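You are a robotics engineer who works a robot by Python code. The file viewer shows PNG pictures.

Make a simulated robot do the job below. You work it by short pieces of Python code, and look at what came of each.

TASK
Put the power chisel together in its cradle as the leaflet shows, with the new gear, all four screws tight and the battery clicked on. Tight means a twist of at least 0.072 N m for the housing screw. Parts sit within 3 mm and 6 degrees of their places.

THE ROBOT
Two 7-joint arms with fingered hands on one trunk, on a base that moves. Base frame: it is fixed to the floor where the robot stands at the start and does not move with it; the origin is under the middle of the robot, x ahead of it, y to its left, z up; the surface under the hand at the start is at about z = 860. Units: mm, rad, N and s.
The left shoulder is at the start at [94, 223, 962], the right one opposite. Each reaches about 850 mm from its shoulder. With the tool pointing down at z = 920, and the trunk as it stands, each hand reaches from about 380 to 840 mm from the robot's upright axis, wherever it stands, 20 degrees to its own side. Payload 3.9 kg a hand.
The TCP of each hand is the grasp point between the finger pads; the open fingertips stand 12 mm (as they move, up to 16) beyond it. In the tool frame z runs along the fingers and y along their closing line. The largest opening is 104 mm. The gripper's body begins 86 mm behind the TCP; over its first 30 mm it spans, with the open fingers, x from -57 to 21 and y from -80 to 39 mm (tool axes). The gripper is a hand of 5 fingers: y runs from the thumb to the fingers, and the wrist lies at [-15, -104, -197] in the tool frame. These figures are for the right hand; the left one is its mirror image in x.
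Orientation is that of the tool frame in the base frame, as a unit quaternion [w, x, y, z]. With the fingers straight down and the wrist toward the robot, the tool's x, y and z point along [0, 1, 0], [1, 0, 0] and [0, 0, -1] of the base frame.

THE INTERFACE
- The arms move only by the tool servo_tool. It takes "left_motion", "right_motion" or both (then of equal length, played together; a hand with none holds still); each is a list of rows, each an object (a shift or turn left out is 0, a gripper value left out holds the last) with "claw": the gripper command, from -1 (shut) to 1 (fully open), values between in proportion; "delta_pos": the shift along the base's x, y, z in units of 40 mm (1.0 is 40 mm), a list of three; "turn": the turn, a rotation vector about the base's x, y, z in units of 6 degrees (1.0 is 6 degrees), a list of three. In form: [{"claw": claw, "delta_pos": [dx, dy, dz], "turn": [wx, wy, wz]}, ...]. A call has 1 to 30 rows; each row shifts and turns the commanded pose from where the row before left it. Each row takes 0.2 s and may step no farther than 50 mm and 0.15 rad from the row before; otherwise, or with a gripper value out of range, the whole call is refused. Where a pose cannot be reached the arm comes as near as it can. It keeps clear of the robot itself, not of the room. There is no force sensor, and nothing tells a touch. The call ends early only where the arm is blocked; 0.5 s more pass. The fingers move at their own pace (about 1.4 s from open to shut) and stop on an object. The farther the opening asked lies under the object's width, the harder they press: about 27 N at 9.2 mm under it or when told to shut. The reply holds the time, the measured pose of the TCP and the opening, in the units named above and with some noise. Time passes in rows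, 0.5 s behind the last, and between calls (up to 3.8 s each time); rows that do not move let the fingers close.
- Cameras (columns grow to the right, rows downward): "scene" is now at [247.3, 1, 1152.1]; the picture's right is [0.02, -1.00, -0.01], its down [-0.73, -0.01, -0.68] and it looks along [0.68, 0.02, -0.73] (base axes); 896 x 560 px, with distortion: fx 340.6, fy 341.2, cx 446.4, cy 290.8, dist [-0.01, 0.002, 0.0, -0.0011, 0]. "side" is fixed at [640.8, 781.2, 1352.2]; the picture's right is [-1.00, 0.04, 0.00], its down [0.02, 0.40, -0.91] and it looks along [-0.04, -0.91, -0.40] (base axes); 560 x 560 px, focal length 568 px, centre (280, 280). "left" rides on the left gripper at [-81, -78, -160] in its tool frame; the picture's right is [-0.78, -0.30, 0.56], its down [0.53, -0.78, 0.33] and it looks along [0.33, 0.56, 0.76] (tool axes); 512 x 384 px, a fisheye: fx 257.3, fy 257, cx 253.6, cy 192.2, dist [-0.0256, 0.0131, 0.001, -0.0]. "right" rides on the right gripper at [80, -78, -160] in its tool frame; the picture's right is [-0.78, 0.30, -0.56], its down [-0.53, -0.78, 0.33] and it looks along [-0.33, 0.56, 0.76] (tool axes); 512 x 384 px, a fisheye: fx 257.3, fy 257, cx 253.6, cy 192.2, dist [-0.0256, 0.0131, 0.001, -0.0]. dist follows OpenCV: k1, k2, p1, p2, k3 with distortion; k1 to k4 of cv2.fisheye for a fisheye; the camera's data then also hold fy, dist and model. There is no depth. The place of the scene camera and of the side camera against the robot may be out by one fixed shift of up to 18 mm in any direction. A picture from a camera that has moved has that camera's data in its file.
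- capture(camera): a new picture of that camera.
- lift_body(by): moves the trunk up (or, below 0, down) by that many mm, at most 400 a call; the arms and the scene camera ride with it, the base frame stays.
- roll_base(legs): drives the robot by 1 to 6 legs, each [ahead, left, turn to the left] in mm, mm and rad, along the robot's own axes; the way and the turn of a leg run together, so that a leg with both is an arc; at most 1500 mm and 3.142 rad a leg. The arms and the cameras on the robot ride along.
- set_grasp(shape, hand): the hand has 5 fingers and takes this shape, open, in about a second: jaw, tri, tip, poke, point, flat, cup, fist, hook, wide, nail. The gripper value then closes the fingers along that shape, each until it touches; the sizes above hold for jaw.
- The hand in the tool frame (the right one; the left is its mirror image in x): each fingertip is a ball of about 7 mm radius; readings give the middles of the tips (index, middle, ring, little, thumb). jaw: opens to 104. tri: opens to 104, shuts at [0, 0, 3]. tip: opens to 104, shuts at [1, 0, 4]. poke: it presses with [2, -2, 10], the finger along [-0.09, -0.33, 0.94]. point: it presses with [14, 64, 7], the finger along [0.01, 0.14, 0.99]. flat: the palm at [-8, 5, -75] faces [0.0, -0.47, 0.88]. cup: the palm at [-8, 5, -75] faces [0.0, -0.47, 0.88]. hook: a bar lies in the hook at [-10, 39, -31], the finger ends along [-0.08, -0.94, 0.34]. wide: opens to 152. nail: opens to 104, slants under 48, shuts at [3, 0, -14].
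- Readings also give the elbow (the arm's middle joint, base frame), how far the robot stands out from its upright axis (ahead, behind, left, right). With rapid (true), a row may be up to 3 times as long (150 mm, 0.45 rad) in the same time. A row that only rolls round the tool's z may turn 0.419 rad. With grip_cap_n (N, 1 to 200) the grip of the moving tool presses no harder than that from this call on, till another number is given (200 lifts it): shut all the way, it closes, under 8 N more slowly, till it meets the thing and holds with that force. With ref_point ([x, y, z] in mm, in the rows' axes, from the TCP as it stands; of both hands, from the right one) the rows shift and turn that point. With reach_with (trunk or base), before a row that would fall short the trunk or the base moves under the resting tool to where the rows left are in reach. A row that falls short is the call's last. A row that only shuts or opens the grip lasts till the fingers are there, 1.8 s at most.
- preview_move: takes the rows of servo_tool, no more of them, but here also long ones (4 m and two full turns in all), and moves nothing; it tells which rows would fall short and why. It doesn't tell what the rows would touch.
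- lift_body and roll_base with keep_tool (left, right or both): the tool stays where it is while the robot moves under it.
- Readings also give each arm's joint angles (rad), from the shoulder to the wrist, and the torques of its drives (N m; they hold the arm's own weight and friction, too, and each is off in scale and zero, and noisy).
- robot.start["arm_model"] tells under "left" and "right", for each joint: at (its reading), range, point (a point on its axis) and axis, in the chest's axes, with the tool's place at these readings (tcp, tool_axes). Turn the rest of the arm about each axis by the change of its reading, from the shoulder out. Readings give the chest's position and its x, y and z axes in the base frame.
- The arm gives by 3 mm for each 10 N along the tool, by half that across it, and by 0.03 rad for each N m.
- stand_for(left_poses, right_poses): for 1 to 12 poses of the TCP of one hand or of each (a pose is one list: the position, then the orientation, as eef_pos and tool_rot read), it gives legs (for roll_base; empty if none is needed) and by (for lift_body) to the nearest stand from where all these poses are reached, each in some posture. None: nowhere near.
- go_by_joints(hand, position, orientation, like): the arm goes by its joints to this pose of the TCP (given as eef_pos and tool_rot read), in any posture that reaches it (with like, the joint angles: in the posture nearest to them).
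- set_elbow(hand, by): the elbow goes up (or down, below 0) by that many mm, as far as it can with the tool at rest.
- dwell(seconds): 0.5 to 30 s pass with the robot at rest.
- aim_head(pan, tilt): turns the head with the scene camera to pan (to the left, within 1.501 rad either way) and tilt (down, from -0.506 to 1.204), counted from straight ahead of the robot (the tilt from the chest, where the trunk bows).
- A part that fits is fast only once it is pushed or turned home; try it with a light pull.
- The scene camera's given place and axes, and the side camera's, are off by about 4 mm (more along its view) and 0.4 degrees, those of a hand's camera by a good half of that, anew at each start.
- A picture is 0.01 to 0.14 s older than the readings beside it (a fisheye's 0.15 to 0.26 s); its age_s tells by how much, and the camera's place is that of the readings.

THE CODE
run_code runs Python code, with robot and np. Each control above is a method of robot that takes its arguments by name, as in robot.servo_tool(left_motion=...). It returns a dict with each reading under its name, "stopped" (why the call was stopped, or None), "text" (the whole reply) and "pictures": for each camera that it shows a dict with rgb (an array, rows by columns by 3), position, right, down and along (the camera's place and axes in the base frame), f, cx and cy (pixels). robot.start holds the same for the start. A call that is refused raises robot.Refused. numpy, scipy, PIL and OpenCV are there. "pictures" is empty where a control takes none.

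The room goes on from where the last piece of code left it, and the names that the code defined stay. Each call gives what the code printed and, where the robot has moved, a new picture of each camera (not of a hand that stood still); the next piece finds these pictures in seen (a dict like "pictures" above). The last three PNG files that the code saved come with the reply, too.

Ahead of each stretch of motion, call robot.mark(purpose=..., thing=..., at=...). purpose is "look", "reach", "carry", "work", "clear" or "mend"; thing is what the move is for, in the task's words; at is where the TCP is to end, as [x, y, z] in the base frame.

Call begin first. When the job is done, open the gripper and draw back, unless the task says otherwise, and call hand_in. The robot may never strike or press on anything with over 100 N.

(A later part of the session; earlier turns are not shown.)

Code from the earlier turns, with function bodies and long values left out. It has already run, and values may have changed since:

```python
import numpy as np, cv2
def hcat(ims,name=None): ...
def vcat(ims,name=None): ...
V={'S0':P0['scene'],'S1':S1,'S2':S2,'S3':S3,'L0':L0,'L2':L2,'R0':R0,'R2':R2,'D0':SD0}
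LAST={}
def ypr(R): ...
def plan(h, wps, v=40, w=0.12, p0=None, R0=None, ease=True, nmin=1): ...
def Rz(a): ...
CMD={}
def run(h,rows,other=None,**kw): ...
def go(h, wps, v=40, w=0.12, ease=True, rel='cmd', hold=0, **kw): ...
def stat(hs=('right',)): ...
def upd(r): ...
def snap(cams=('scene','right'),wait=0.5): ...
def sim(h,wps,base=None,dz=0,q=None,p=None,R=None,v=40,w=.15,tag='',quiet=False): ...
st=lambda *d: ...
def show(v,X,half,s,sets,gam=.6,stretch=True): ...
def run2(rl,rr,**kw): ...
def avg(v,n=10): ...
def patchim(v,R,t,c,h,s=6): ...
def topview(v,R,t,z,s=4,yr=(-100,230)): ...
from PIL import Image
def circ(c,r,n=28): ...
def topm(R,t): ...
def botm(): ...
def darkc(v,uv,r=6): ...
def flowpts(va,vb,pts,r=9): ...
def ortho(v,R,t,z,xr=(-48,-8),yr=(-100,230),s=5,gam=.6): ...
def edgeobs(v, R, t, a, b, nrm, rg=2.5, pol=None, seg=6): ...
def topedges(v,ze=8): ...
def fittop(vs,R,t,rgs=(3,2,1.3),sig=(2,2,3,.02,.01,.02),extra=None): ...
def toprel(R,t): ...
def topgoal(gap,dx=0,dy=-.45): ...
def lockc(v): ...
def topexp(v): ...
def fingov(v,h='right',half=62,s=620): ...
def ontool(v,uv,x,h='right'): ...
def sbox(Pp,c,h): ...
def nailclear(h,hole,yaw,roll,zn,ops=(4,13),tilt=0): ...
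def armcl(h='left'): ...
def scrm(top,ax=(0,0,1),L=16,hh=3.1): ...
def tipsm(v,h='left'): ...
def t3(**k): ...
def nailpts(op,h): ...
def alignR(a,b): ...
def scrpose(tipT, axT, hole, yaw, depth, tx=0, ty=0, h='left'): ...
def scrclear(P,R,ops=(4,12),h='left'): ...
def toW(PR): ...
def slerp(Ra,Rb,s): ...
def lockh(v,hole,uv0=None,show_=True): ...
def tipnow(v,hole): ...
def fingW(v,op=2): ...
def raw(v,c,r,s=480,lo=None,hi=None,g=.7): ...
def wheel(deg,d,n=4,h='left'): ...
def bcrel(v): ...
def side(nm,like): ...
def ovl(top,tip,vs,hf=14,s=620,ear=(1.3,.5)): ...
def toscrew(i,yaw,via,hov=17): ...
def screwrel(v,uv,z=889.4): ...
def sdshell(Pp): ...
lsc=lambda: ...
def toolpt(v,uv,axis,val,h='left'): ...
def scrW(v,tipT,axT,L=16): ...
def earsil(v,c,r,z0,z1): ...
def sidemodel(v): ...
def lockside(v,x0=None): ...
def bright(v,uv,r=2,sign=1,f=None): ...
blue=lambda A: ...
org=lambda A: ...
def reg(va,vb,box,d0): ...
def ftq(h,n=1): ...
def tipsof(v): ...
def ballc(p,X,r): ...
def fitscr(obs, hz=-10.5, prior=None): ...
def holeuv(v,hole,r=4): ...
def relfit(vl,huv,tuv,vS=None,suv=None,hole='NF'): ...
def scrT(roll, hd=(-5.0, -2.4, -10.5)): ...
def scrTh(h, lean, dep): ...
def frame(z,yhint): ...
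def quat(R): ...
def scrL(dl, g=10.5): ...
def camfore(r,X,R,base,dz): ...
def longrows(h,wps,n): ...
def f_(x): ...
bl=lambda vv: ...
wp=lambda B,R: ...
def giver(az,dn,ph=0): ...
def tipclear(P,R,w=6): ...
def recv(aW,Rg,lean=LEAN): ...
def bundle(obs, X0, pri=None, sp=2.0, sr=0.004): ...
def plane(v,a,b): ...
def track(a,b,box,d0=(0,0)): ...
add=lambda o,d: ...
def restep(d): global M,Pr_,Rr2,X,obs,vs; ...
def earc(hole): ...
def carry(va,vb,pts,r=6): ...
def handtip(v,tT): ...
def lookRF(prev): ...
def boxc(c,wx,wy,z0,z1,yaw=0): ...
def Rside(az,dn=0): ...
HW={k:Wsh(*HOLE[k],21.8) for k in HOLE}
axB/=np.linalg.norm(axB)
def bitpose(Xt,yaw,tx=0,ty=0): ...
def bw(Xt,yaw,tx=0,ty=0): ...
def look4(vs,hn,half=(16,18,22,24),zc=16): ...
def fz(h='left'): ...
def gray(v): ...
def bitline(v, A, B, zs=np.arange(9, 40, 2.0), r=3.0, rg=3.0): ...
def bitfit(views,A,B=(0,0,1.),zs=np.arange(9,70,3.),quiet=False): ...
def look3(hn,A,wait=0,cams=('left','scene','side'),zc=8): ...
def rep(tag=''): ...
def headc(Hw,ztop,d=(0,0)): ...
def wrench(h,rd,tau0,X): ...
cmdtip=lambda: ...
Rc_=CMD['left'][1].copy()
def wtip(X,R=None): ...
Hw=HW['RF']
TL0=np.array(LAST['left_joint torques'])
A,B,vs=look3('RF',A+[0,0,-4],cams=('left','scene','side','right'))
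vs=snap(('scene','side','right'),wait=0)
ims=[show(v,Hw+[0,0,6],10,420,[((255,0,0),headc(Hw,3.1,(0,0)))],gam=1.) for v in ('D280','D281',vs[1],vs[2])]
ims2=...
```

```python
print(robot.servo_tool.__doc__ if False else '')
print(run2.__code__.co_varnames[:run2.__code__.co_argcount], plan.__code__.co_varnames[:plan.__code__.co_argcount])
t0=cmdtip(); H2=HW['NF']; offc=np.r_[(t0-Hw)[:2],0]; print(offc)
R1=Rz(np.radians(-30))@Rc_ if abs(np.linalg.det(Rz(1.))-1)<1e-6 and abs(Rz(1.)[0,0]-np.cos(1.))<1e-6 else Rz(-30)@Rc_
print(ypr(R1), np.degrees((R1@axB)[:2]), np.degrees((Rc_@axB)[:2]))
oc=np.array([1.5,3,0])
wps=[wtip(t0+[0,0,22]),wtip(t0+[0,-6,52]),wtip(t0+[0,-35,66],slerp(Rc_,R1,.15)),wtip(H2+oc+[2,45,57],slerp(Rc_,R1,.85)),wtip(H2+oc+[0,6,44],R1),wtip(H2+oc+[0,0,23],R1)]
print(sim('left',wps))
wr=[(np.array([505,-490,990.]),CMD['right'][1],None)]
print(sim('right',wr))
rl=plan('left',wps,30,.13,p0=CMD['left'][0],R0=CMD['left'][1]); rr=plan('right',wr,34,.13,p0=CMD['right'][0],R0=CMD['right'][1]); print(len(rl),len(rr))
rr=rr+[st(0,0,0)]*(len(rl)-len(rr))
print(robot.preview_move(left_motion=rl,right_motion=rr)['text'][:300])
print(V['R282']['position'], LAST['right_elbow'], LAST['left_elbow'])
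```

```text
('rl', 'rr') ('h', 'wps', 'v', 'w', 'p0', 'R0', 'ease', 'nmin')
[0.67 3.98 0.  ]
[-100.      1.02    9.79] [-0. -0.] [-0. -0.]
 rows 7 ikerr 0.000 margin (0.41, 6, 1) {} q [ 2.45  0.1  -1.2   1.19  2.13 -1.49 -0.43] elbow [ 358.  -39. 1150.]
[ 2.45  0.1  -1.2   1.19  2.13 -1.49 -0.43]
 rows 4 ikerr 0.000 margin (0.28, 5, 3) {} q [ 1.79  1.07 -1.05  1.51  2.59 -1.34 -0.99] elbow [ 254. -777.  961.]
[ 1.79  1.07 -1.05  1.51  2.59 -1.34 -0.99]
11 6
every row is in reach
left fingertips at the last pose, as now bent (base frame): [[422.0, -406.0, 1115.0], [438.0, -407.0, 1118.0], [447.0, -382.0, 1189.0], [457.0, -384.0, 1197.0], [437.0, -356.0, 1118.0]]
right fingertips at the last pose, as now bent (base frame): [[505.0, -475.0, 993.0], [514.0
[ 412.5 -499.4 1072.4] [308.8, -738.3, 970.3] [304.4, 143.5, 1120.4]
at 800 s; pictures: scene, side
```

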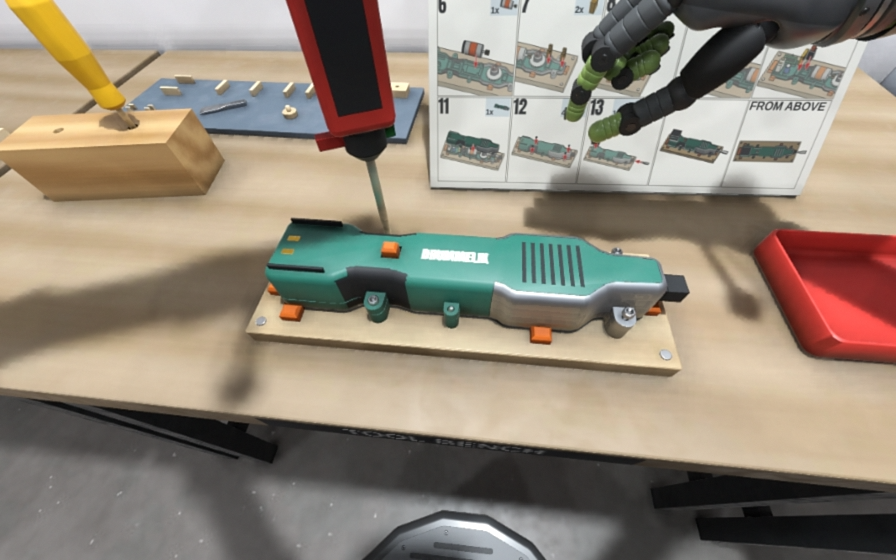

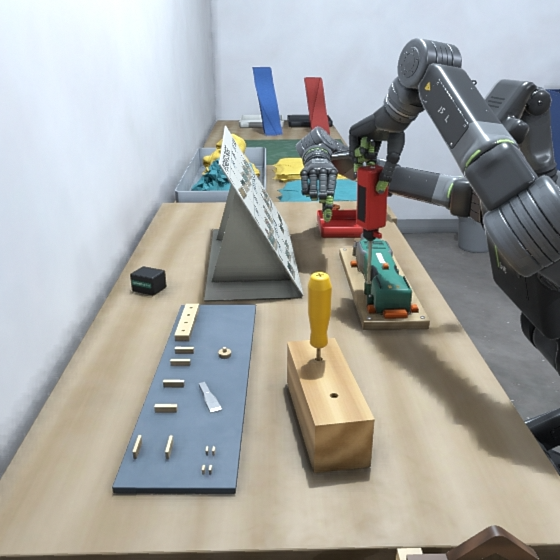

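```python
wr=[(np.array([505,-452,988.]),CMD['right'][1],None)]
rr=plan('right',wr,26,.13,p0=CMD['right'][0],R0=CMD['right'][1]); rr=rr+[st(0,0,0)]*(len(rl)-len(rr))
robot.mark(purpose='reach',thing='housing screw (far front)',at=[float(x) for x in wps[-1][0].round(0)])
run2(rl,rr)
Hw=HW['NF']; TL0=np.array(LAST['left_joint torques']); rep('hover'); stat(['left','right'])
vs=snap(('left','scene','side','right'),wait=0.5)
for v in vs: avg(v,5)
for v in vs:
    if v[0]!='D': lockc(v)
vert=[np.array([Hw+[0,0,z] for z in np.arange(0,45,1.)])]
ims=[show(v,Hw+[0,0,14],20,560,[((255,0,0),vert)],gam=1.) for v in vs]
vcat([hcat(ims[:2]),hcat(ims[2:])]).save('c.png')
```

```text
hover t 803.9 F [0. 0. 0.] tip [ 3.1  0.  25. ] cmd z 23.0 ypr [-100.16    0.97   10.  ] tau7 -0.17 tau5 0.13
left t 803.9 [ 433.26 -385.46 1121.12] ypr [-100.16    0.97   10.  ] open 32.6 q [ 2.45  0.1  -1.19  1.19  2.13 -1.49 -0.43] m-c [ 0.91 -2.71  2.02]
right t 803.9 [ 505.24 -450.19  987.66] ypr [ 87.76 -34.85   0.21] open 14.8 q [ 1.8   1.03 -1.06  1.59  2.55 -1.23 -0.93] m-c [ 0.24  1.81 -0.34]
views ['L283', 'S283', 'D283', 'R283']
L283 2 holes; px before [-0.2  0.1 -0.6  0.1] after [ 0.1 -0.  -0.2  0. ]
[-0.41  0.02 -0.32 -0.    0.   -0.  ]
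S283 2 holes; px before [-0.1  0.1  0.   0. ] after [-0.  0.  0. -0.]
[-0.01  0.02 -0.02  0.    0.    0.  ]
R283 2 holes; px before [-0.4  0.6 -0.4  0.8] after [ 0.  -0.1 -0.   0.1]
[-0.2   0.47 -0.29  0.    0.   -0.  ]
at 804 s; pictures: scene, right, left, side, c.png
```

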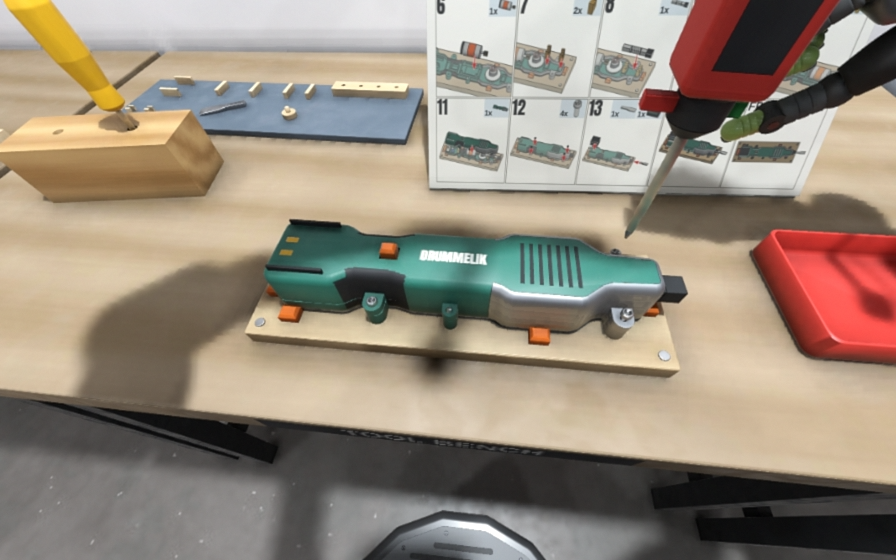

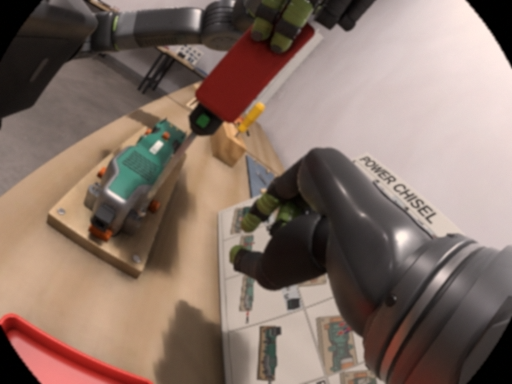

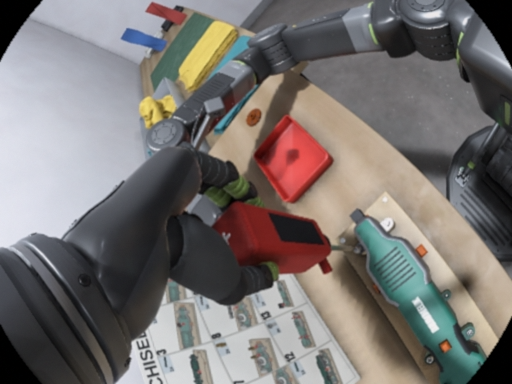

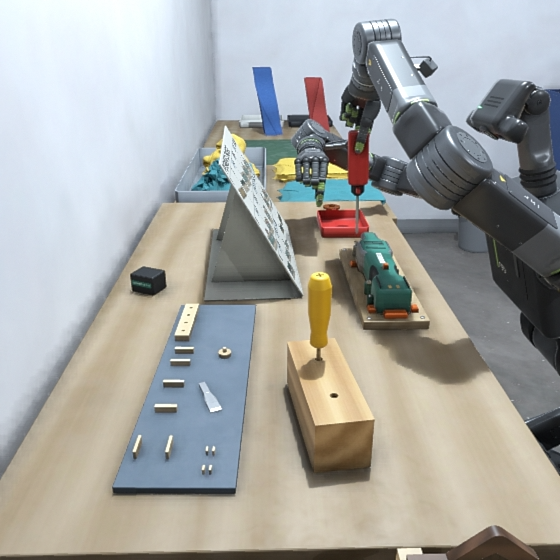

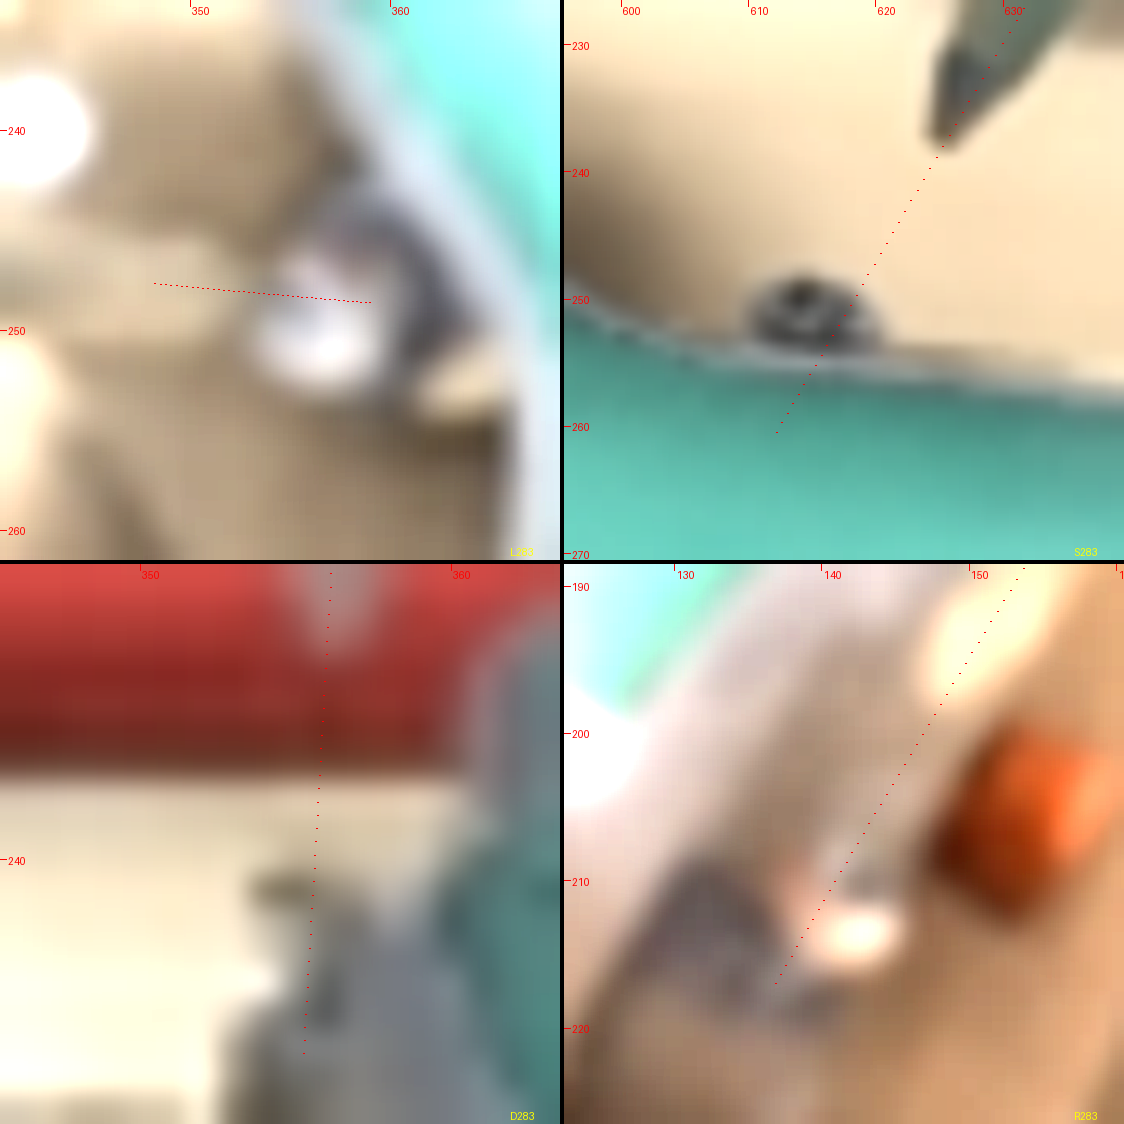

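```python
Xh=t3(S283=(615.2,251.6),L283=(356.0,249.2),R283=(141.5,212.3),D283=(355.4,241.4))
print(Xh)
Xh=np.array(Xh[0] if isinstance(Xh,tuple) else Xh)[:3]; print(Xh-Hw)
A,B=bitfit(vs,Hw+[0,0,23]); print((A-Hw).round(2),np.degrees(B[:2]).round(2))
for vv in (['S283','R283'],['S283','D283'],['S283','L283']):
    A_,B_=bitfit(vv,A,quiet=True); print(vv,(A_-Hw).round(2),np.degrees(B_[:2]).round(2))
axs=(Xh-(Hw+[0,0,-9])); axs/=np.linalg.norm(axs); print(np.degrees(np.arccos(axs[2])))
ims=[show(v,Hw+[0,0,7],11,460,[((255,0,0),scrm(Xh,axs)[:2]),((0,0,255),[Hw+8*np.c_[np.cos(np.linspace(0,6.28,60)),np.sin(np.linspace(0,6.28,60)),np.zeros(60)]])],gam=1.) for v in vs]
hcat(ims).save('c.png')
```

```text
[ 430.6 -382.2  910. ]
[ 1.2  -0.01 10.2 ]
median res [-0.05, 0.02, 0.21, 0.02]
[-0.58  0.52 23.  ] [ 2.36 -0.71]
['S283', 'R283'] [-0.27  0.39 23.  ] [ 1.94 -0.6 ]
['S283', 'D283'] [-0.82  0.7  23.  ] [ 1.87 -0.57]
['S283', 'L283'] [-0.98  0.78 23.  ] [ 3.32 -1.36]
3.5859370557861308
at 804 s; pictures: c.png
```

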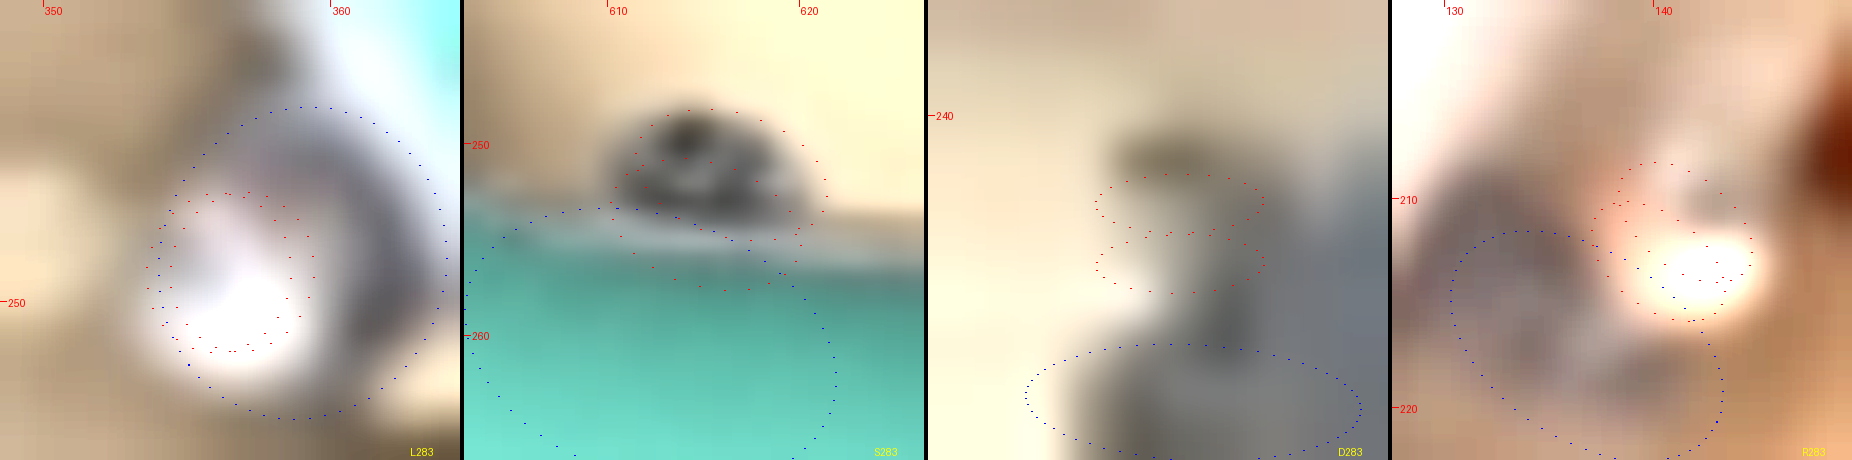

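```python
from scipy.spatial.transform import Rotation as Rot_
def tiltR(R,dx,dy): return Rot_.from_rotvec(np.radians([-dy,dx,0])).as_matrix()@R
R2=tiltR(CMD['left'][1],-1.2,0.4); t0=cmdtip()
robot.mark(purpose='work',thing='housing screw (far front)',at=[float(x) for x in (CMD['left'][0]+[0,0,-32]).round(0)])
go('left',[wtip(t0+[1.6,0,-8],R2),wtip(t0+[1.7,0,-13.5],R2)],v=5,w=.1); rep('mouth')
TL0=np.array(LAST['left_joint torques'])
A,B,vs=look3('NF',A+[1.7,0,-12],cams=('left','scene','side','right'),zc=11)
print('tip', (A-Hw).round(2))
```

```text
rows 5 err [ 0.76 -0.88  2.31] [-0.02 -0.2  -0.13] meas-cmd [ 0.76 -0.88  2.31] [-0.02 -0.2  -0.13]
mouth t 805.6 F [0.  0.5 0.6] tip [ 4.7  2.1 11.8] cmd z 9.5 ypr [-100.11    0.85   11.24] tau7 -0.04 tau5 0.04
views ['L284', 'S284', 'D284', 'R284']
L284 2 holes; px before [-1.2 -0.9 -1.4 -0.5] after [ 0.1 -0.2 -0.1  0.2]
[-1.15 -0.62 -0.17 -0.    0.    0.  ]
S284 2 holes; px before [-0.1  0.1  0.   0. ] after [-0.  0.  0. -0.]
[-0.01  0.02 -0.02  0.    0.    0.  ]
R284 2 holes; px before [-0.5  0.5 -0.   1.1] after [-0.1 -0.2  0.1  0.2]
[ 0.48  0.42 -1.05  0.    0.   -0.  ]
median res [-0.01, 0.09, 0.86, 0.16]
axis at Z=6: [ 1.42 -1.72  6.  ] tilt [-0.1   1.61]
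tip [ 1.41 -1.58 11.  ]
at 806 s; pictures: scene, left, side, c.png
```

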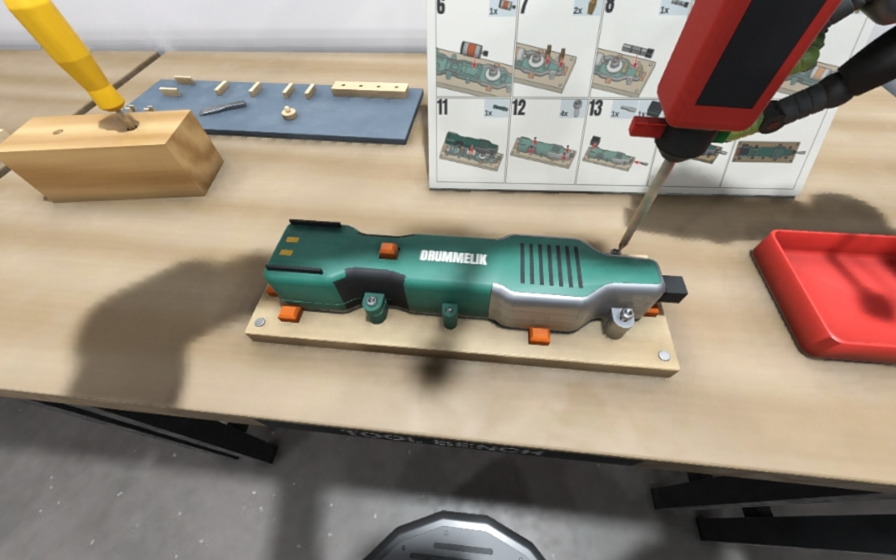

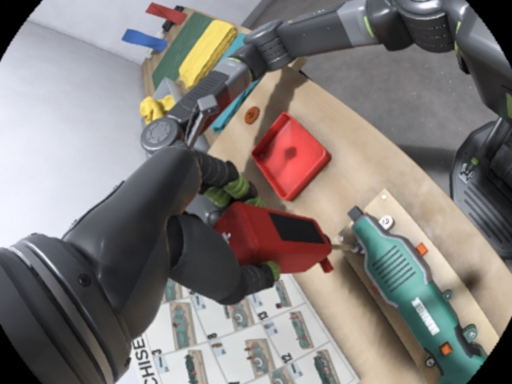

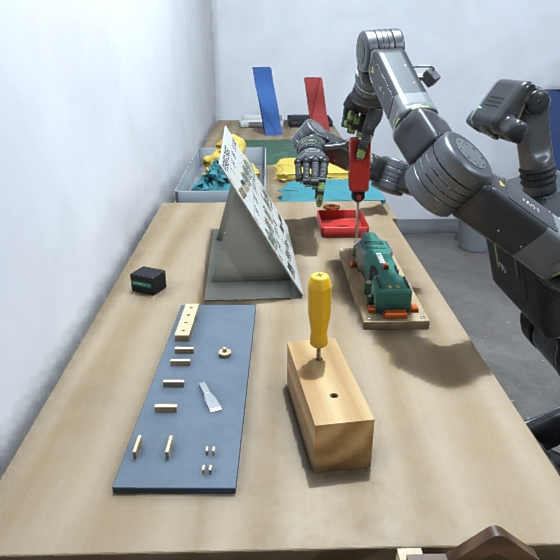

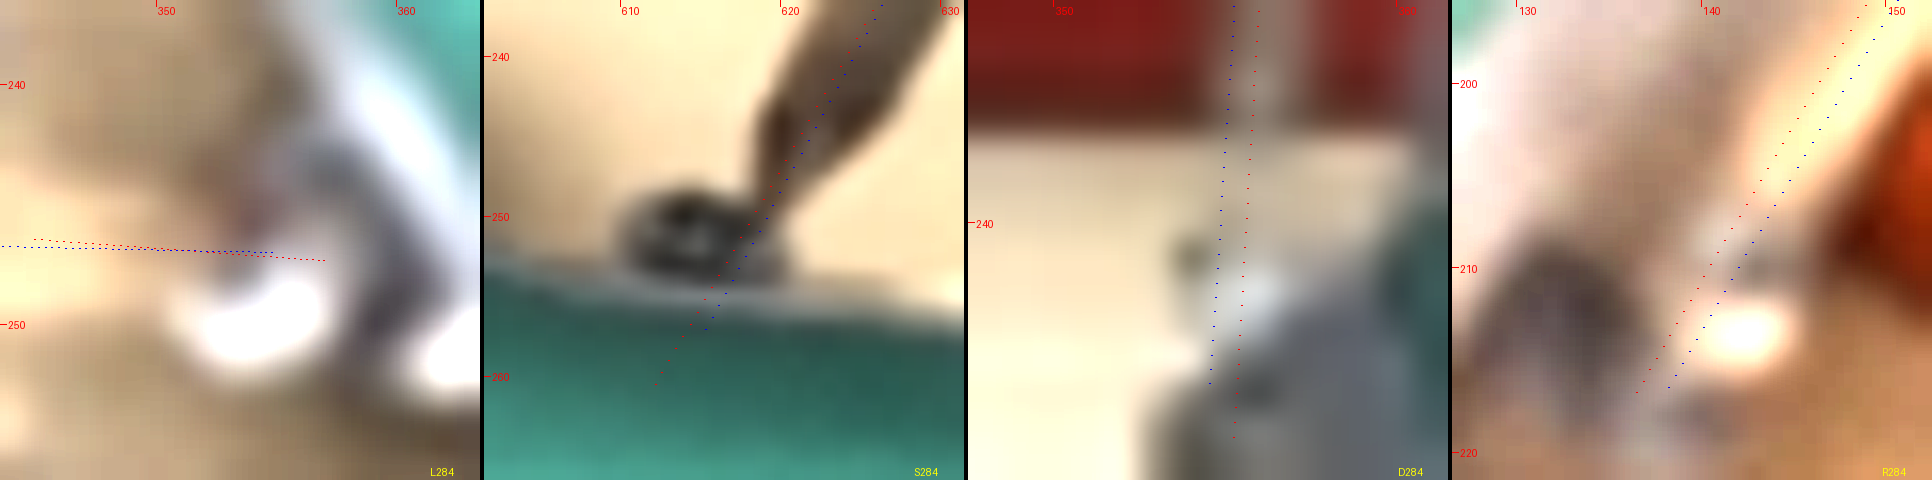

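```python
for v in vs: avg(v,8)
for v in vs:
    if v[0]!='D': lockc(v)
A0=Hw+[0.3,-1,11]
for vv in (['S284','R284'],['S284','D284'],['L284','D284'],['L284','R284'],vs):
    A_,B_=bitfit(vv,A0,quiet=False); print(vv,(A_-Hw).round(2),np.degrees(B_[:2]).round(2))
A,B=bitfit(['S284','D284'],A0)
ax=[np.array([A+B*z for z in np.arange(0,75,1.5)])]
ims=[show(v,Hw+[0,0,42],46,700,[((0,0,255),ax)],gam=1.) for v in vs]
vcat([hcat(ims[:2]),hcat(ims[2:])]).save('c.png')
```

```text
L284 2 holes; px before [-1.2 -0.9 -1.4 -0.5] after [ 0.1 -0.2 -0.1  0.2]
[-1.15 -0.62 -0.17 -0.    0.    0.  ]
S284 2 holes; px before [-0.1  0.1 -0.2 -0. ] after [ 0.  0. -0. -0.]
[-0.03  0.02  0.05  0.    0.    0.  ]
R284 2 holes; px before [-0.4  0.5 -0.1  1.1] after [-0.  -0.2  0.   0.2]
[ 0.33  0.41 -0.88  0.    0.   -0.  ]
median res [-0.04, 0.02]
['S284', 'R284'] [ 0.89 -1.11 11.  ] [0.69 0.47]
median res [0.01, 0.03]
['S284', 'D284'] [-1.2  0.1 11. ] [ 1.77 -0.03]
median res [-0.01, 0.03]
['L284', 'D284'] [-1.41  1.47 11.  ] [ 2.02 -0.86]
median res [-0.0, -0.0]
['L284', 'R284'] [ 0.96 -0.74 11.  ] [0.65 0.41]
median res [-0.0, 0.19, 0.61, 0.09]
['L284', 'S284', 'D284', 'R284'] [ 1.03 -1.19 11.  ] [0.41 1.08]
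median res [0.01, 0.03]
at 806 s; pictures: c.png
```

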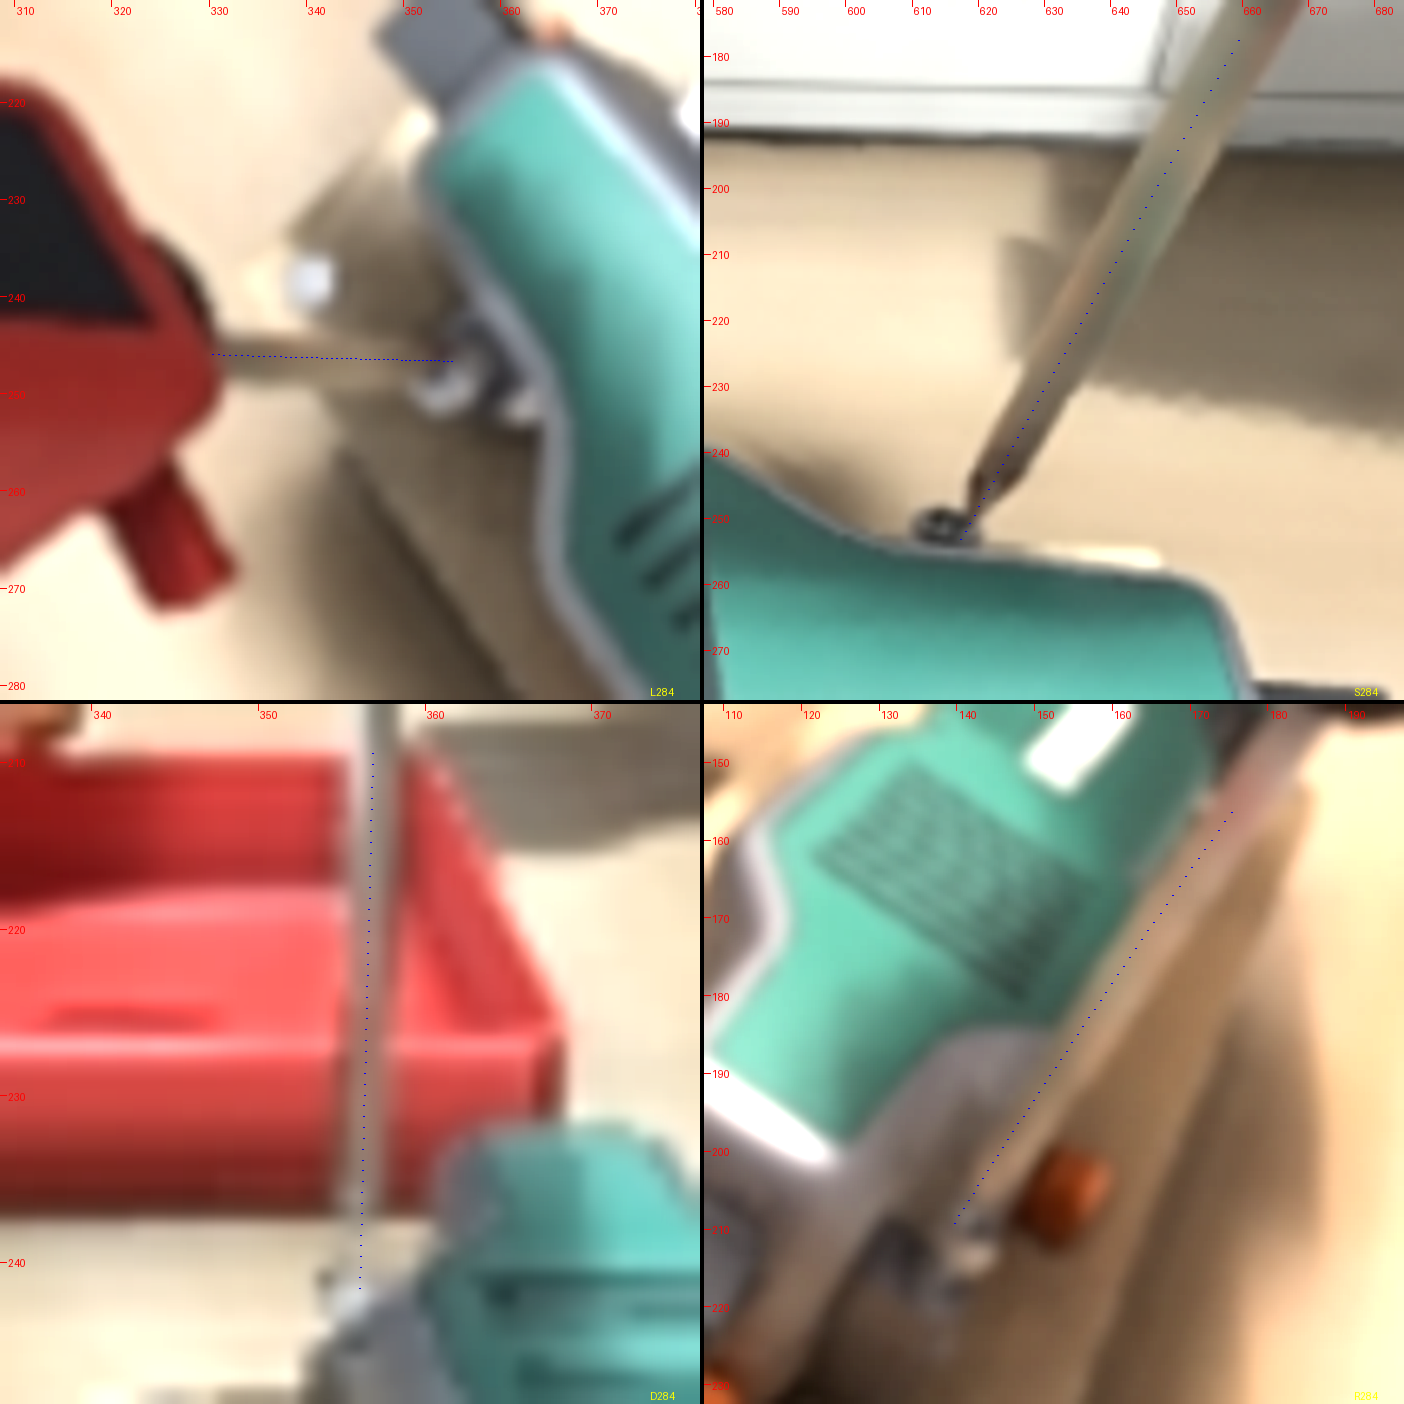

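```python
run('left',[st(1.0,2.0,0.3)]); rep('shift')
vs=snap(('left','scene','side','right'),wait=0)
for v in vs: avg(v,5)
for v in vs:
    if v[0]!='D': lockc(v)
A0=Hw+[1.3,.5,11]
for vv in ([vs[1],vs[3]],[vs[1],vs[2]],[vs[0],vs[3]]):
    A_,B_=bitfit(vv,A0,quiet=True); print(vv,(A_-Hw).round(2),np.degrees(B_[:2]).round(2))
A,B=bitfit([vs[1],vs[3]],A0)
ax=[np.array([A+B*z for z in np.arange(-4,30,1.)])]
hcat([show(v,Hw+[0,0,12],13,480,[((0,0,255),ax)],gam=1.) for v in vs]).save('c.png')
```

```text
shift t 806.2 F [ 0.  -0.4 -0.8] tip [ 6.2  3.9 10.8] cmd z 9.8 ypr [-100.03    0.86   11.28] tau7 -0.15 tau5 0.15
views ['L285', 'S285', 'D285', 'R285']
L285 no holes
None
S285 2 holes; px before [-0.1  0.1  0.   0. ] after [-0.  0.  0. -0.]
[-0.01  0.02 -0.02  0.    0.    0.  ]
R285 2 holes; px before [-0.6  0.6  0.2  1.2] after [-0.2 -0.1  0.1  0.2]
[ 0.78  0.43 -1.39  0.    0.   -0.  ]
['S285', 'R285'] [ 2.41  0.65 11.  ] [0.35 0.8 ]
['S285', 'D285'] [ 1.54  1.04 11.  ] [0.05 1.31]
['L285', 'R285'] [ 2.43  2.15 11.  ] [0.4  1.39]
median res [0.06, -0.0]
at 806 s; pictures: scene, side, c.png
```

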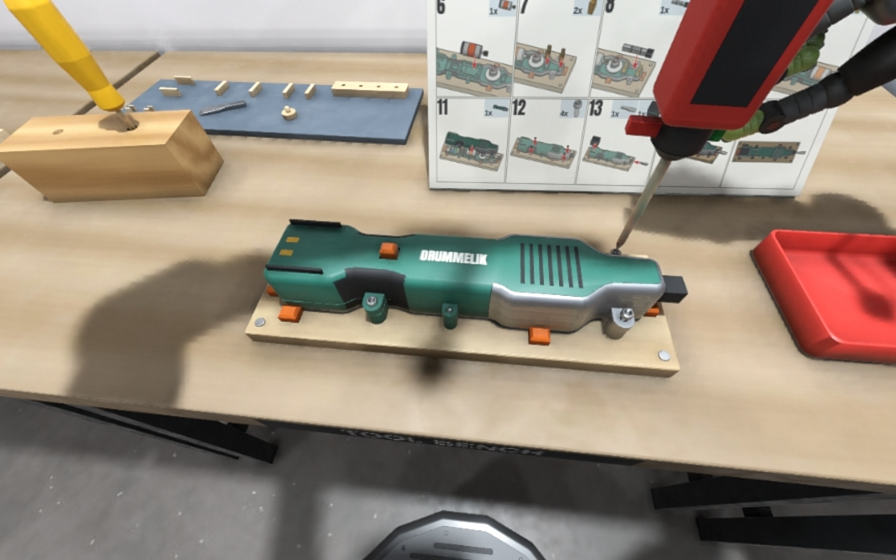

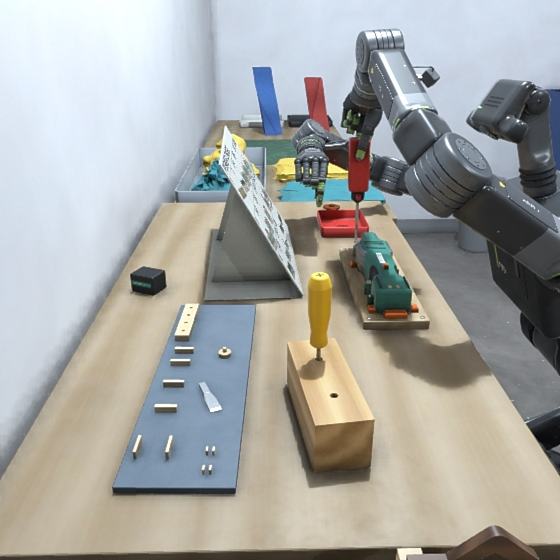

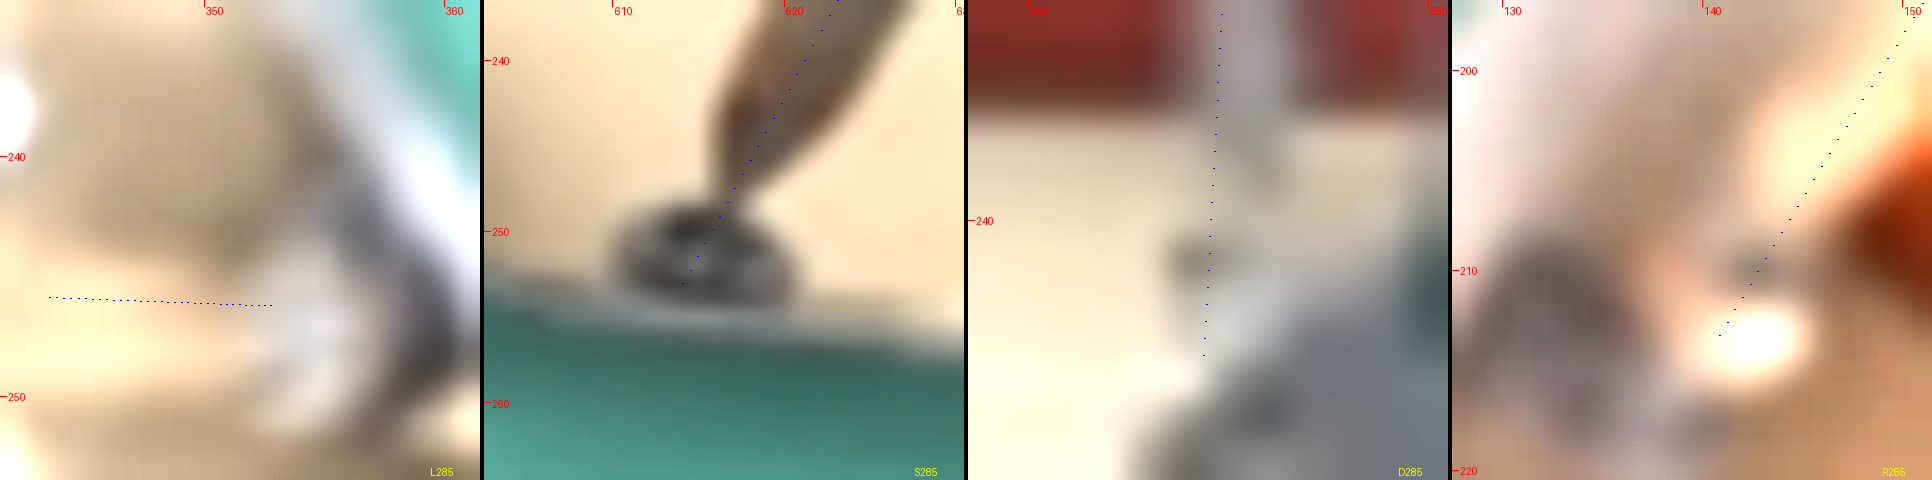

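```python
run('left',[st(0,0,-3),st(-.2,0,-2.5),st(-.5,-.2,-2.3)]); rep('seat')
A,B,vs=look3('NF',A+[0,0,-4],cams=('left','scene','side','right'),zc=10)
```

```text
seat t 807.0 F [-0.1  0.3  2.4] tip [6.2 2.9 5.1] cmd z 2.0 ypr [-100.17    0.74   11.25] tau7 -0.09 tau5 0.02
views ['L286', 'S286', 'D286', 'R286']
L286 2 holes; px before [-0.2 -1.2  0.  -0.9] after [-0.1 -0.1  0.1  0.1]
[-0.11 -0.8   0.01 -0.    0.    0.  ]
S286 2 holes; px before [-0.1  0.1  0.   0. ] after [-0.  0.  0. -0.]
[-0.01  0.02 -0.02  0.    0.    0.  ]
R286 2 holes; px before [-0.4  0.8  0.1  1.2] after [-0.1 -0.1  0.1  0.1]
[ 0.46  0.55 -0.95  0.    0.    0.  ]
median res [0.31, -0.01, -0.02, 0.05]
axis at Z=6: [1.83 1.69 6.  ] tilt [-0.01  0.43]
at 807 s; pictures: scene, left, side, c.png
```

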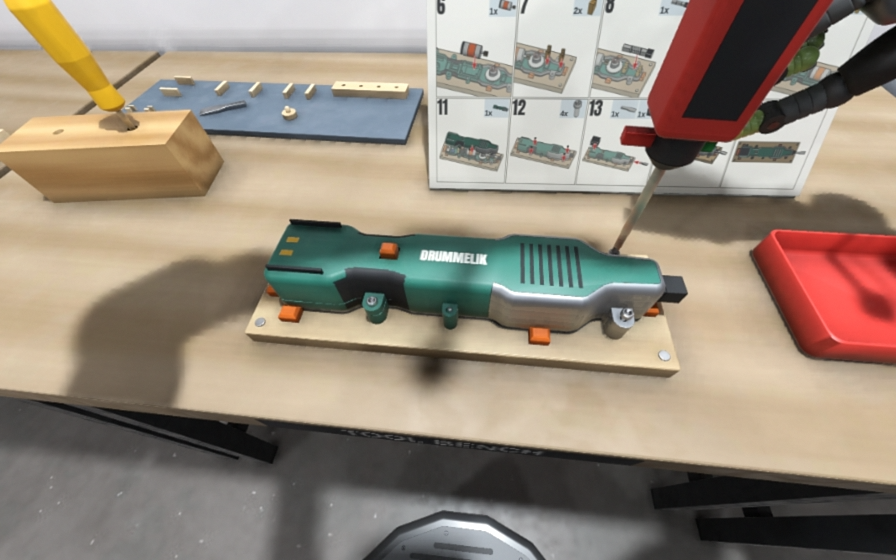

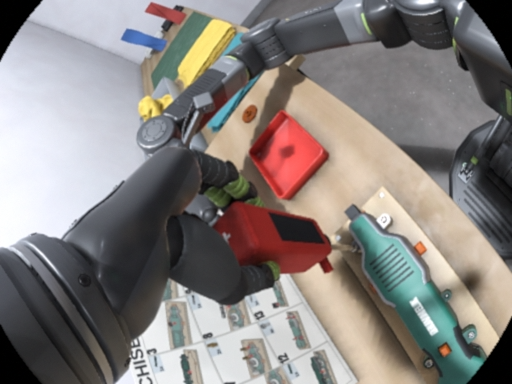

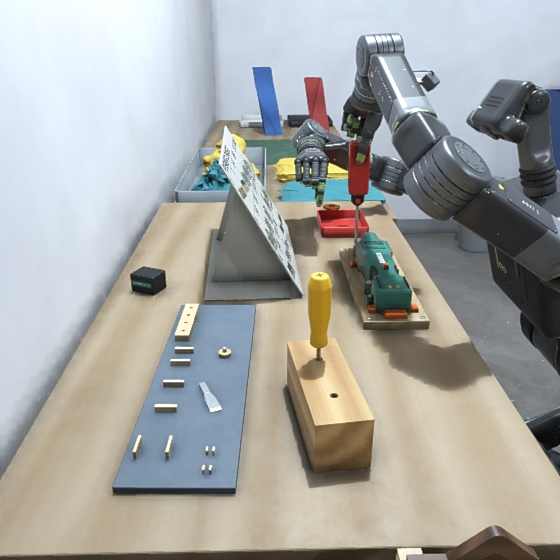

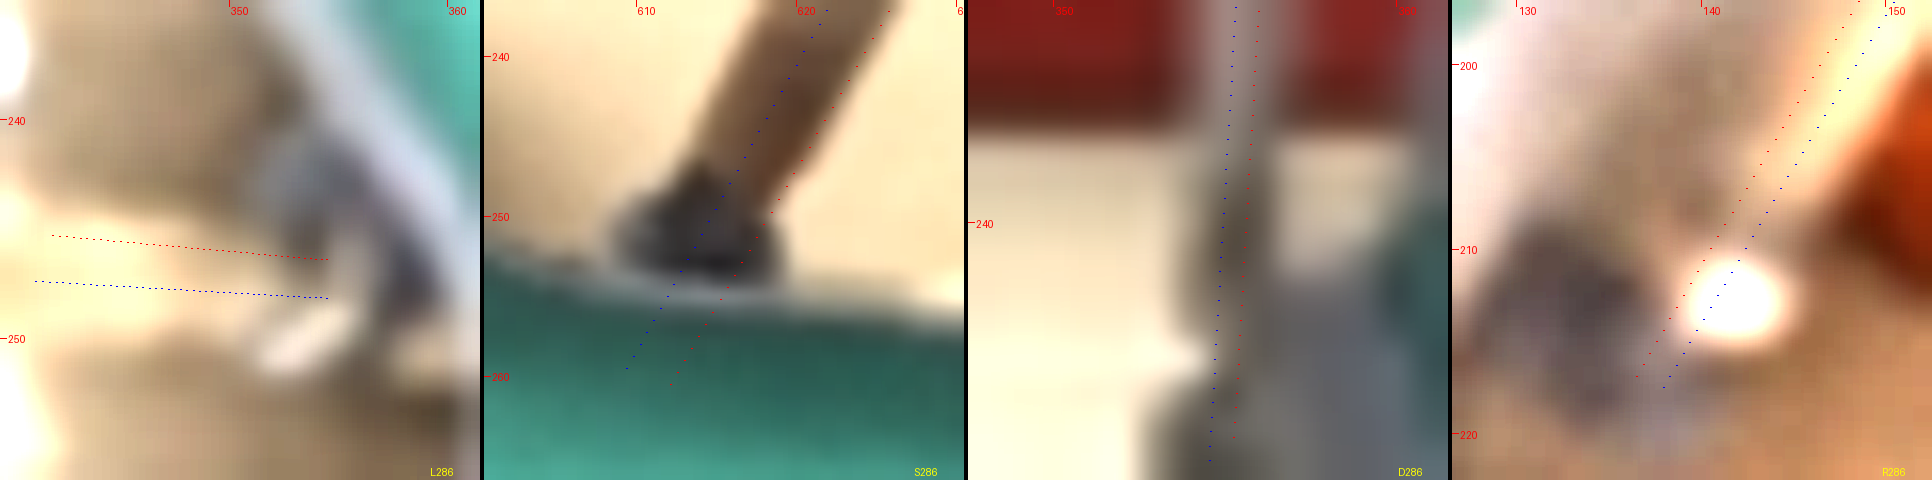

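```python
run('left',[st(-.9,-.8,-.2),st(-.8,-.7,-.2)]); rep('upright')
A,B,vs=look3('NF',A+[-1.5,-1.5,0],cams=('left','scene','side','right'),zc=10)
```

```text
upright t 807.6 F [0.2 0.1 2.5] tip [3.  2.8 5. ] cmd z 1.6 ypr [-100.14    0.85   11.28] tau7 -0.04 tau5 0.15
views ['L287', 'S287', 'D287', 'R287']
L287 2 holes; px before [-0.9  0.2 -0.8  0.2] after [-0. -0.  0.  0.]
[-0.61  0.12  0.26  0.    0.   -0.  ]
S287 2 holes; px before [-0.3 -0.  -0.2 -0.2] after [-0.  0.  0. -0.]
[-0.05 -0.03 -0.03 -0.    0.    0.  ]
R287 2 holes; px before [-0.4  0.6  0.3  1.1] after [-0.1 -0.1  0.1  0.2]
[ 0.83  0.39 -1.23  0.    0.   -0.  ]
median res [0.07, -0.02, 0.39, 0.14]
axis at Z=6: [2.92 1.12 6.  ] tilt [-0.58  0.44]
at 808 s; pictures: scene, side, c.png
```

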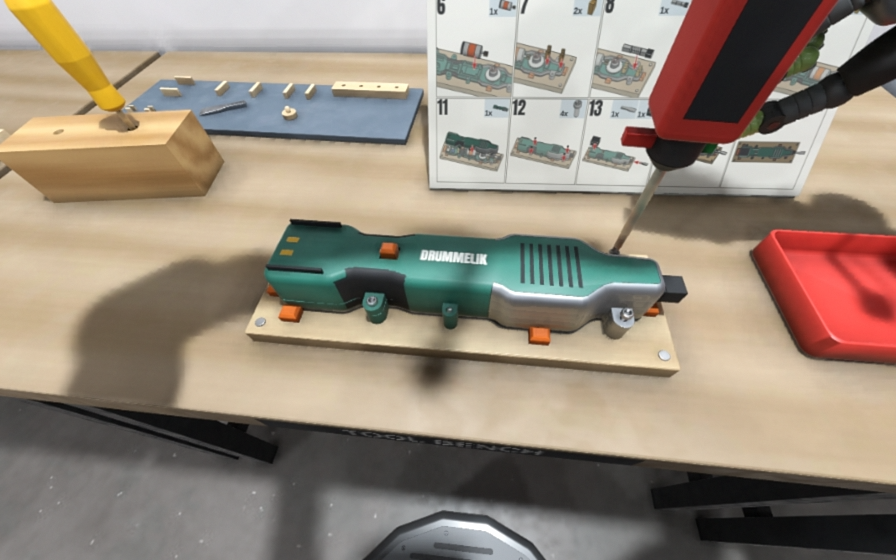

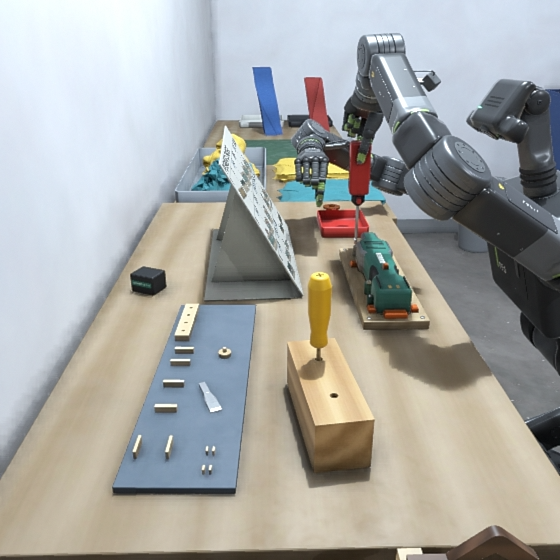

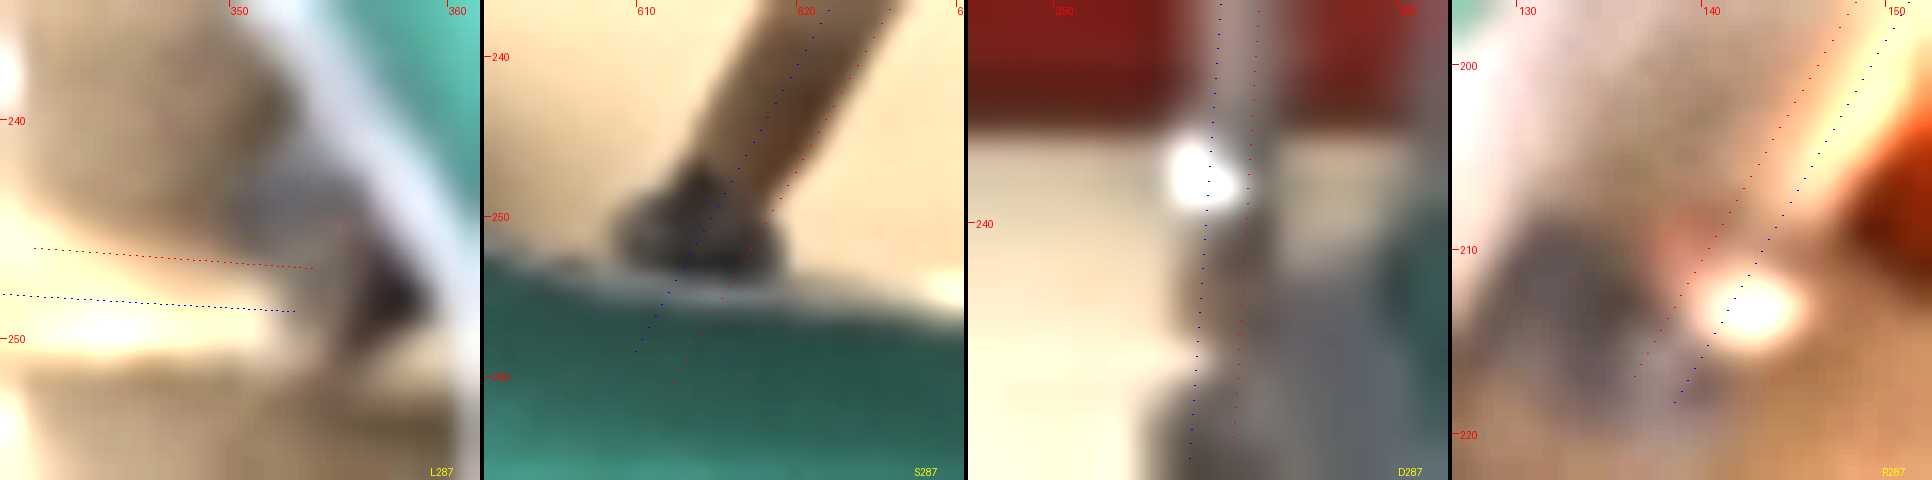

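```python
run('left',[st(-1.6,-1.2,0)]); rep('upright')
A,B,vs=look3('NF',Hw+[1,.5,10],cams=('left','scene','side','right'),zc=10)
```

```text
upright t 808.1 F [0.2 0.1 2.6] tip [1.6 2.3 4.8] cmd z 1.6 ypr [-100.08    0.95   11.3 ] tau7 -0.02 tau5 0.12
views ['L288', 'S288', 'D288', 'R288']
L288 2 holes; px before [-1.3 -0.3 -1.2 -0.4] after [-0.1  0.  -0.  -0.1]
[-0.79 -0.2   0.59 -0.    0.   -0.  ]
S288 2 holes; px before [ 0.   0.  -0.  -0.1] after [ 0.  0. -0. -0.]
[-0.   -0.02  0.02 -0.    0.    0.  ]
R288 2 holes; px before [-0.3  0.6  0.3  1. ] after [-0.1 -0.1  0.1  0.1]
[ 0.6   0.42 -0.9   0.    0.    0.  ]
median res [-0.1, 0.02, 0.3, 0.05]
axis at Z=6: [2.66 1.12 6.  ] tilt [-0.82 -0.3 ]
at 808 s; pictures: scene, side, c.png
```

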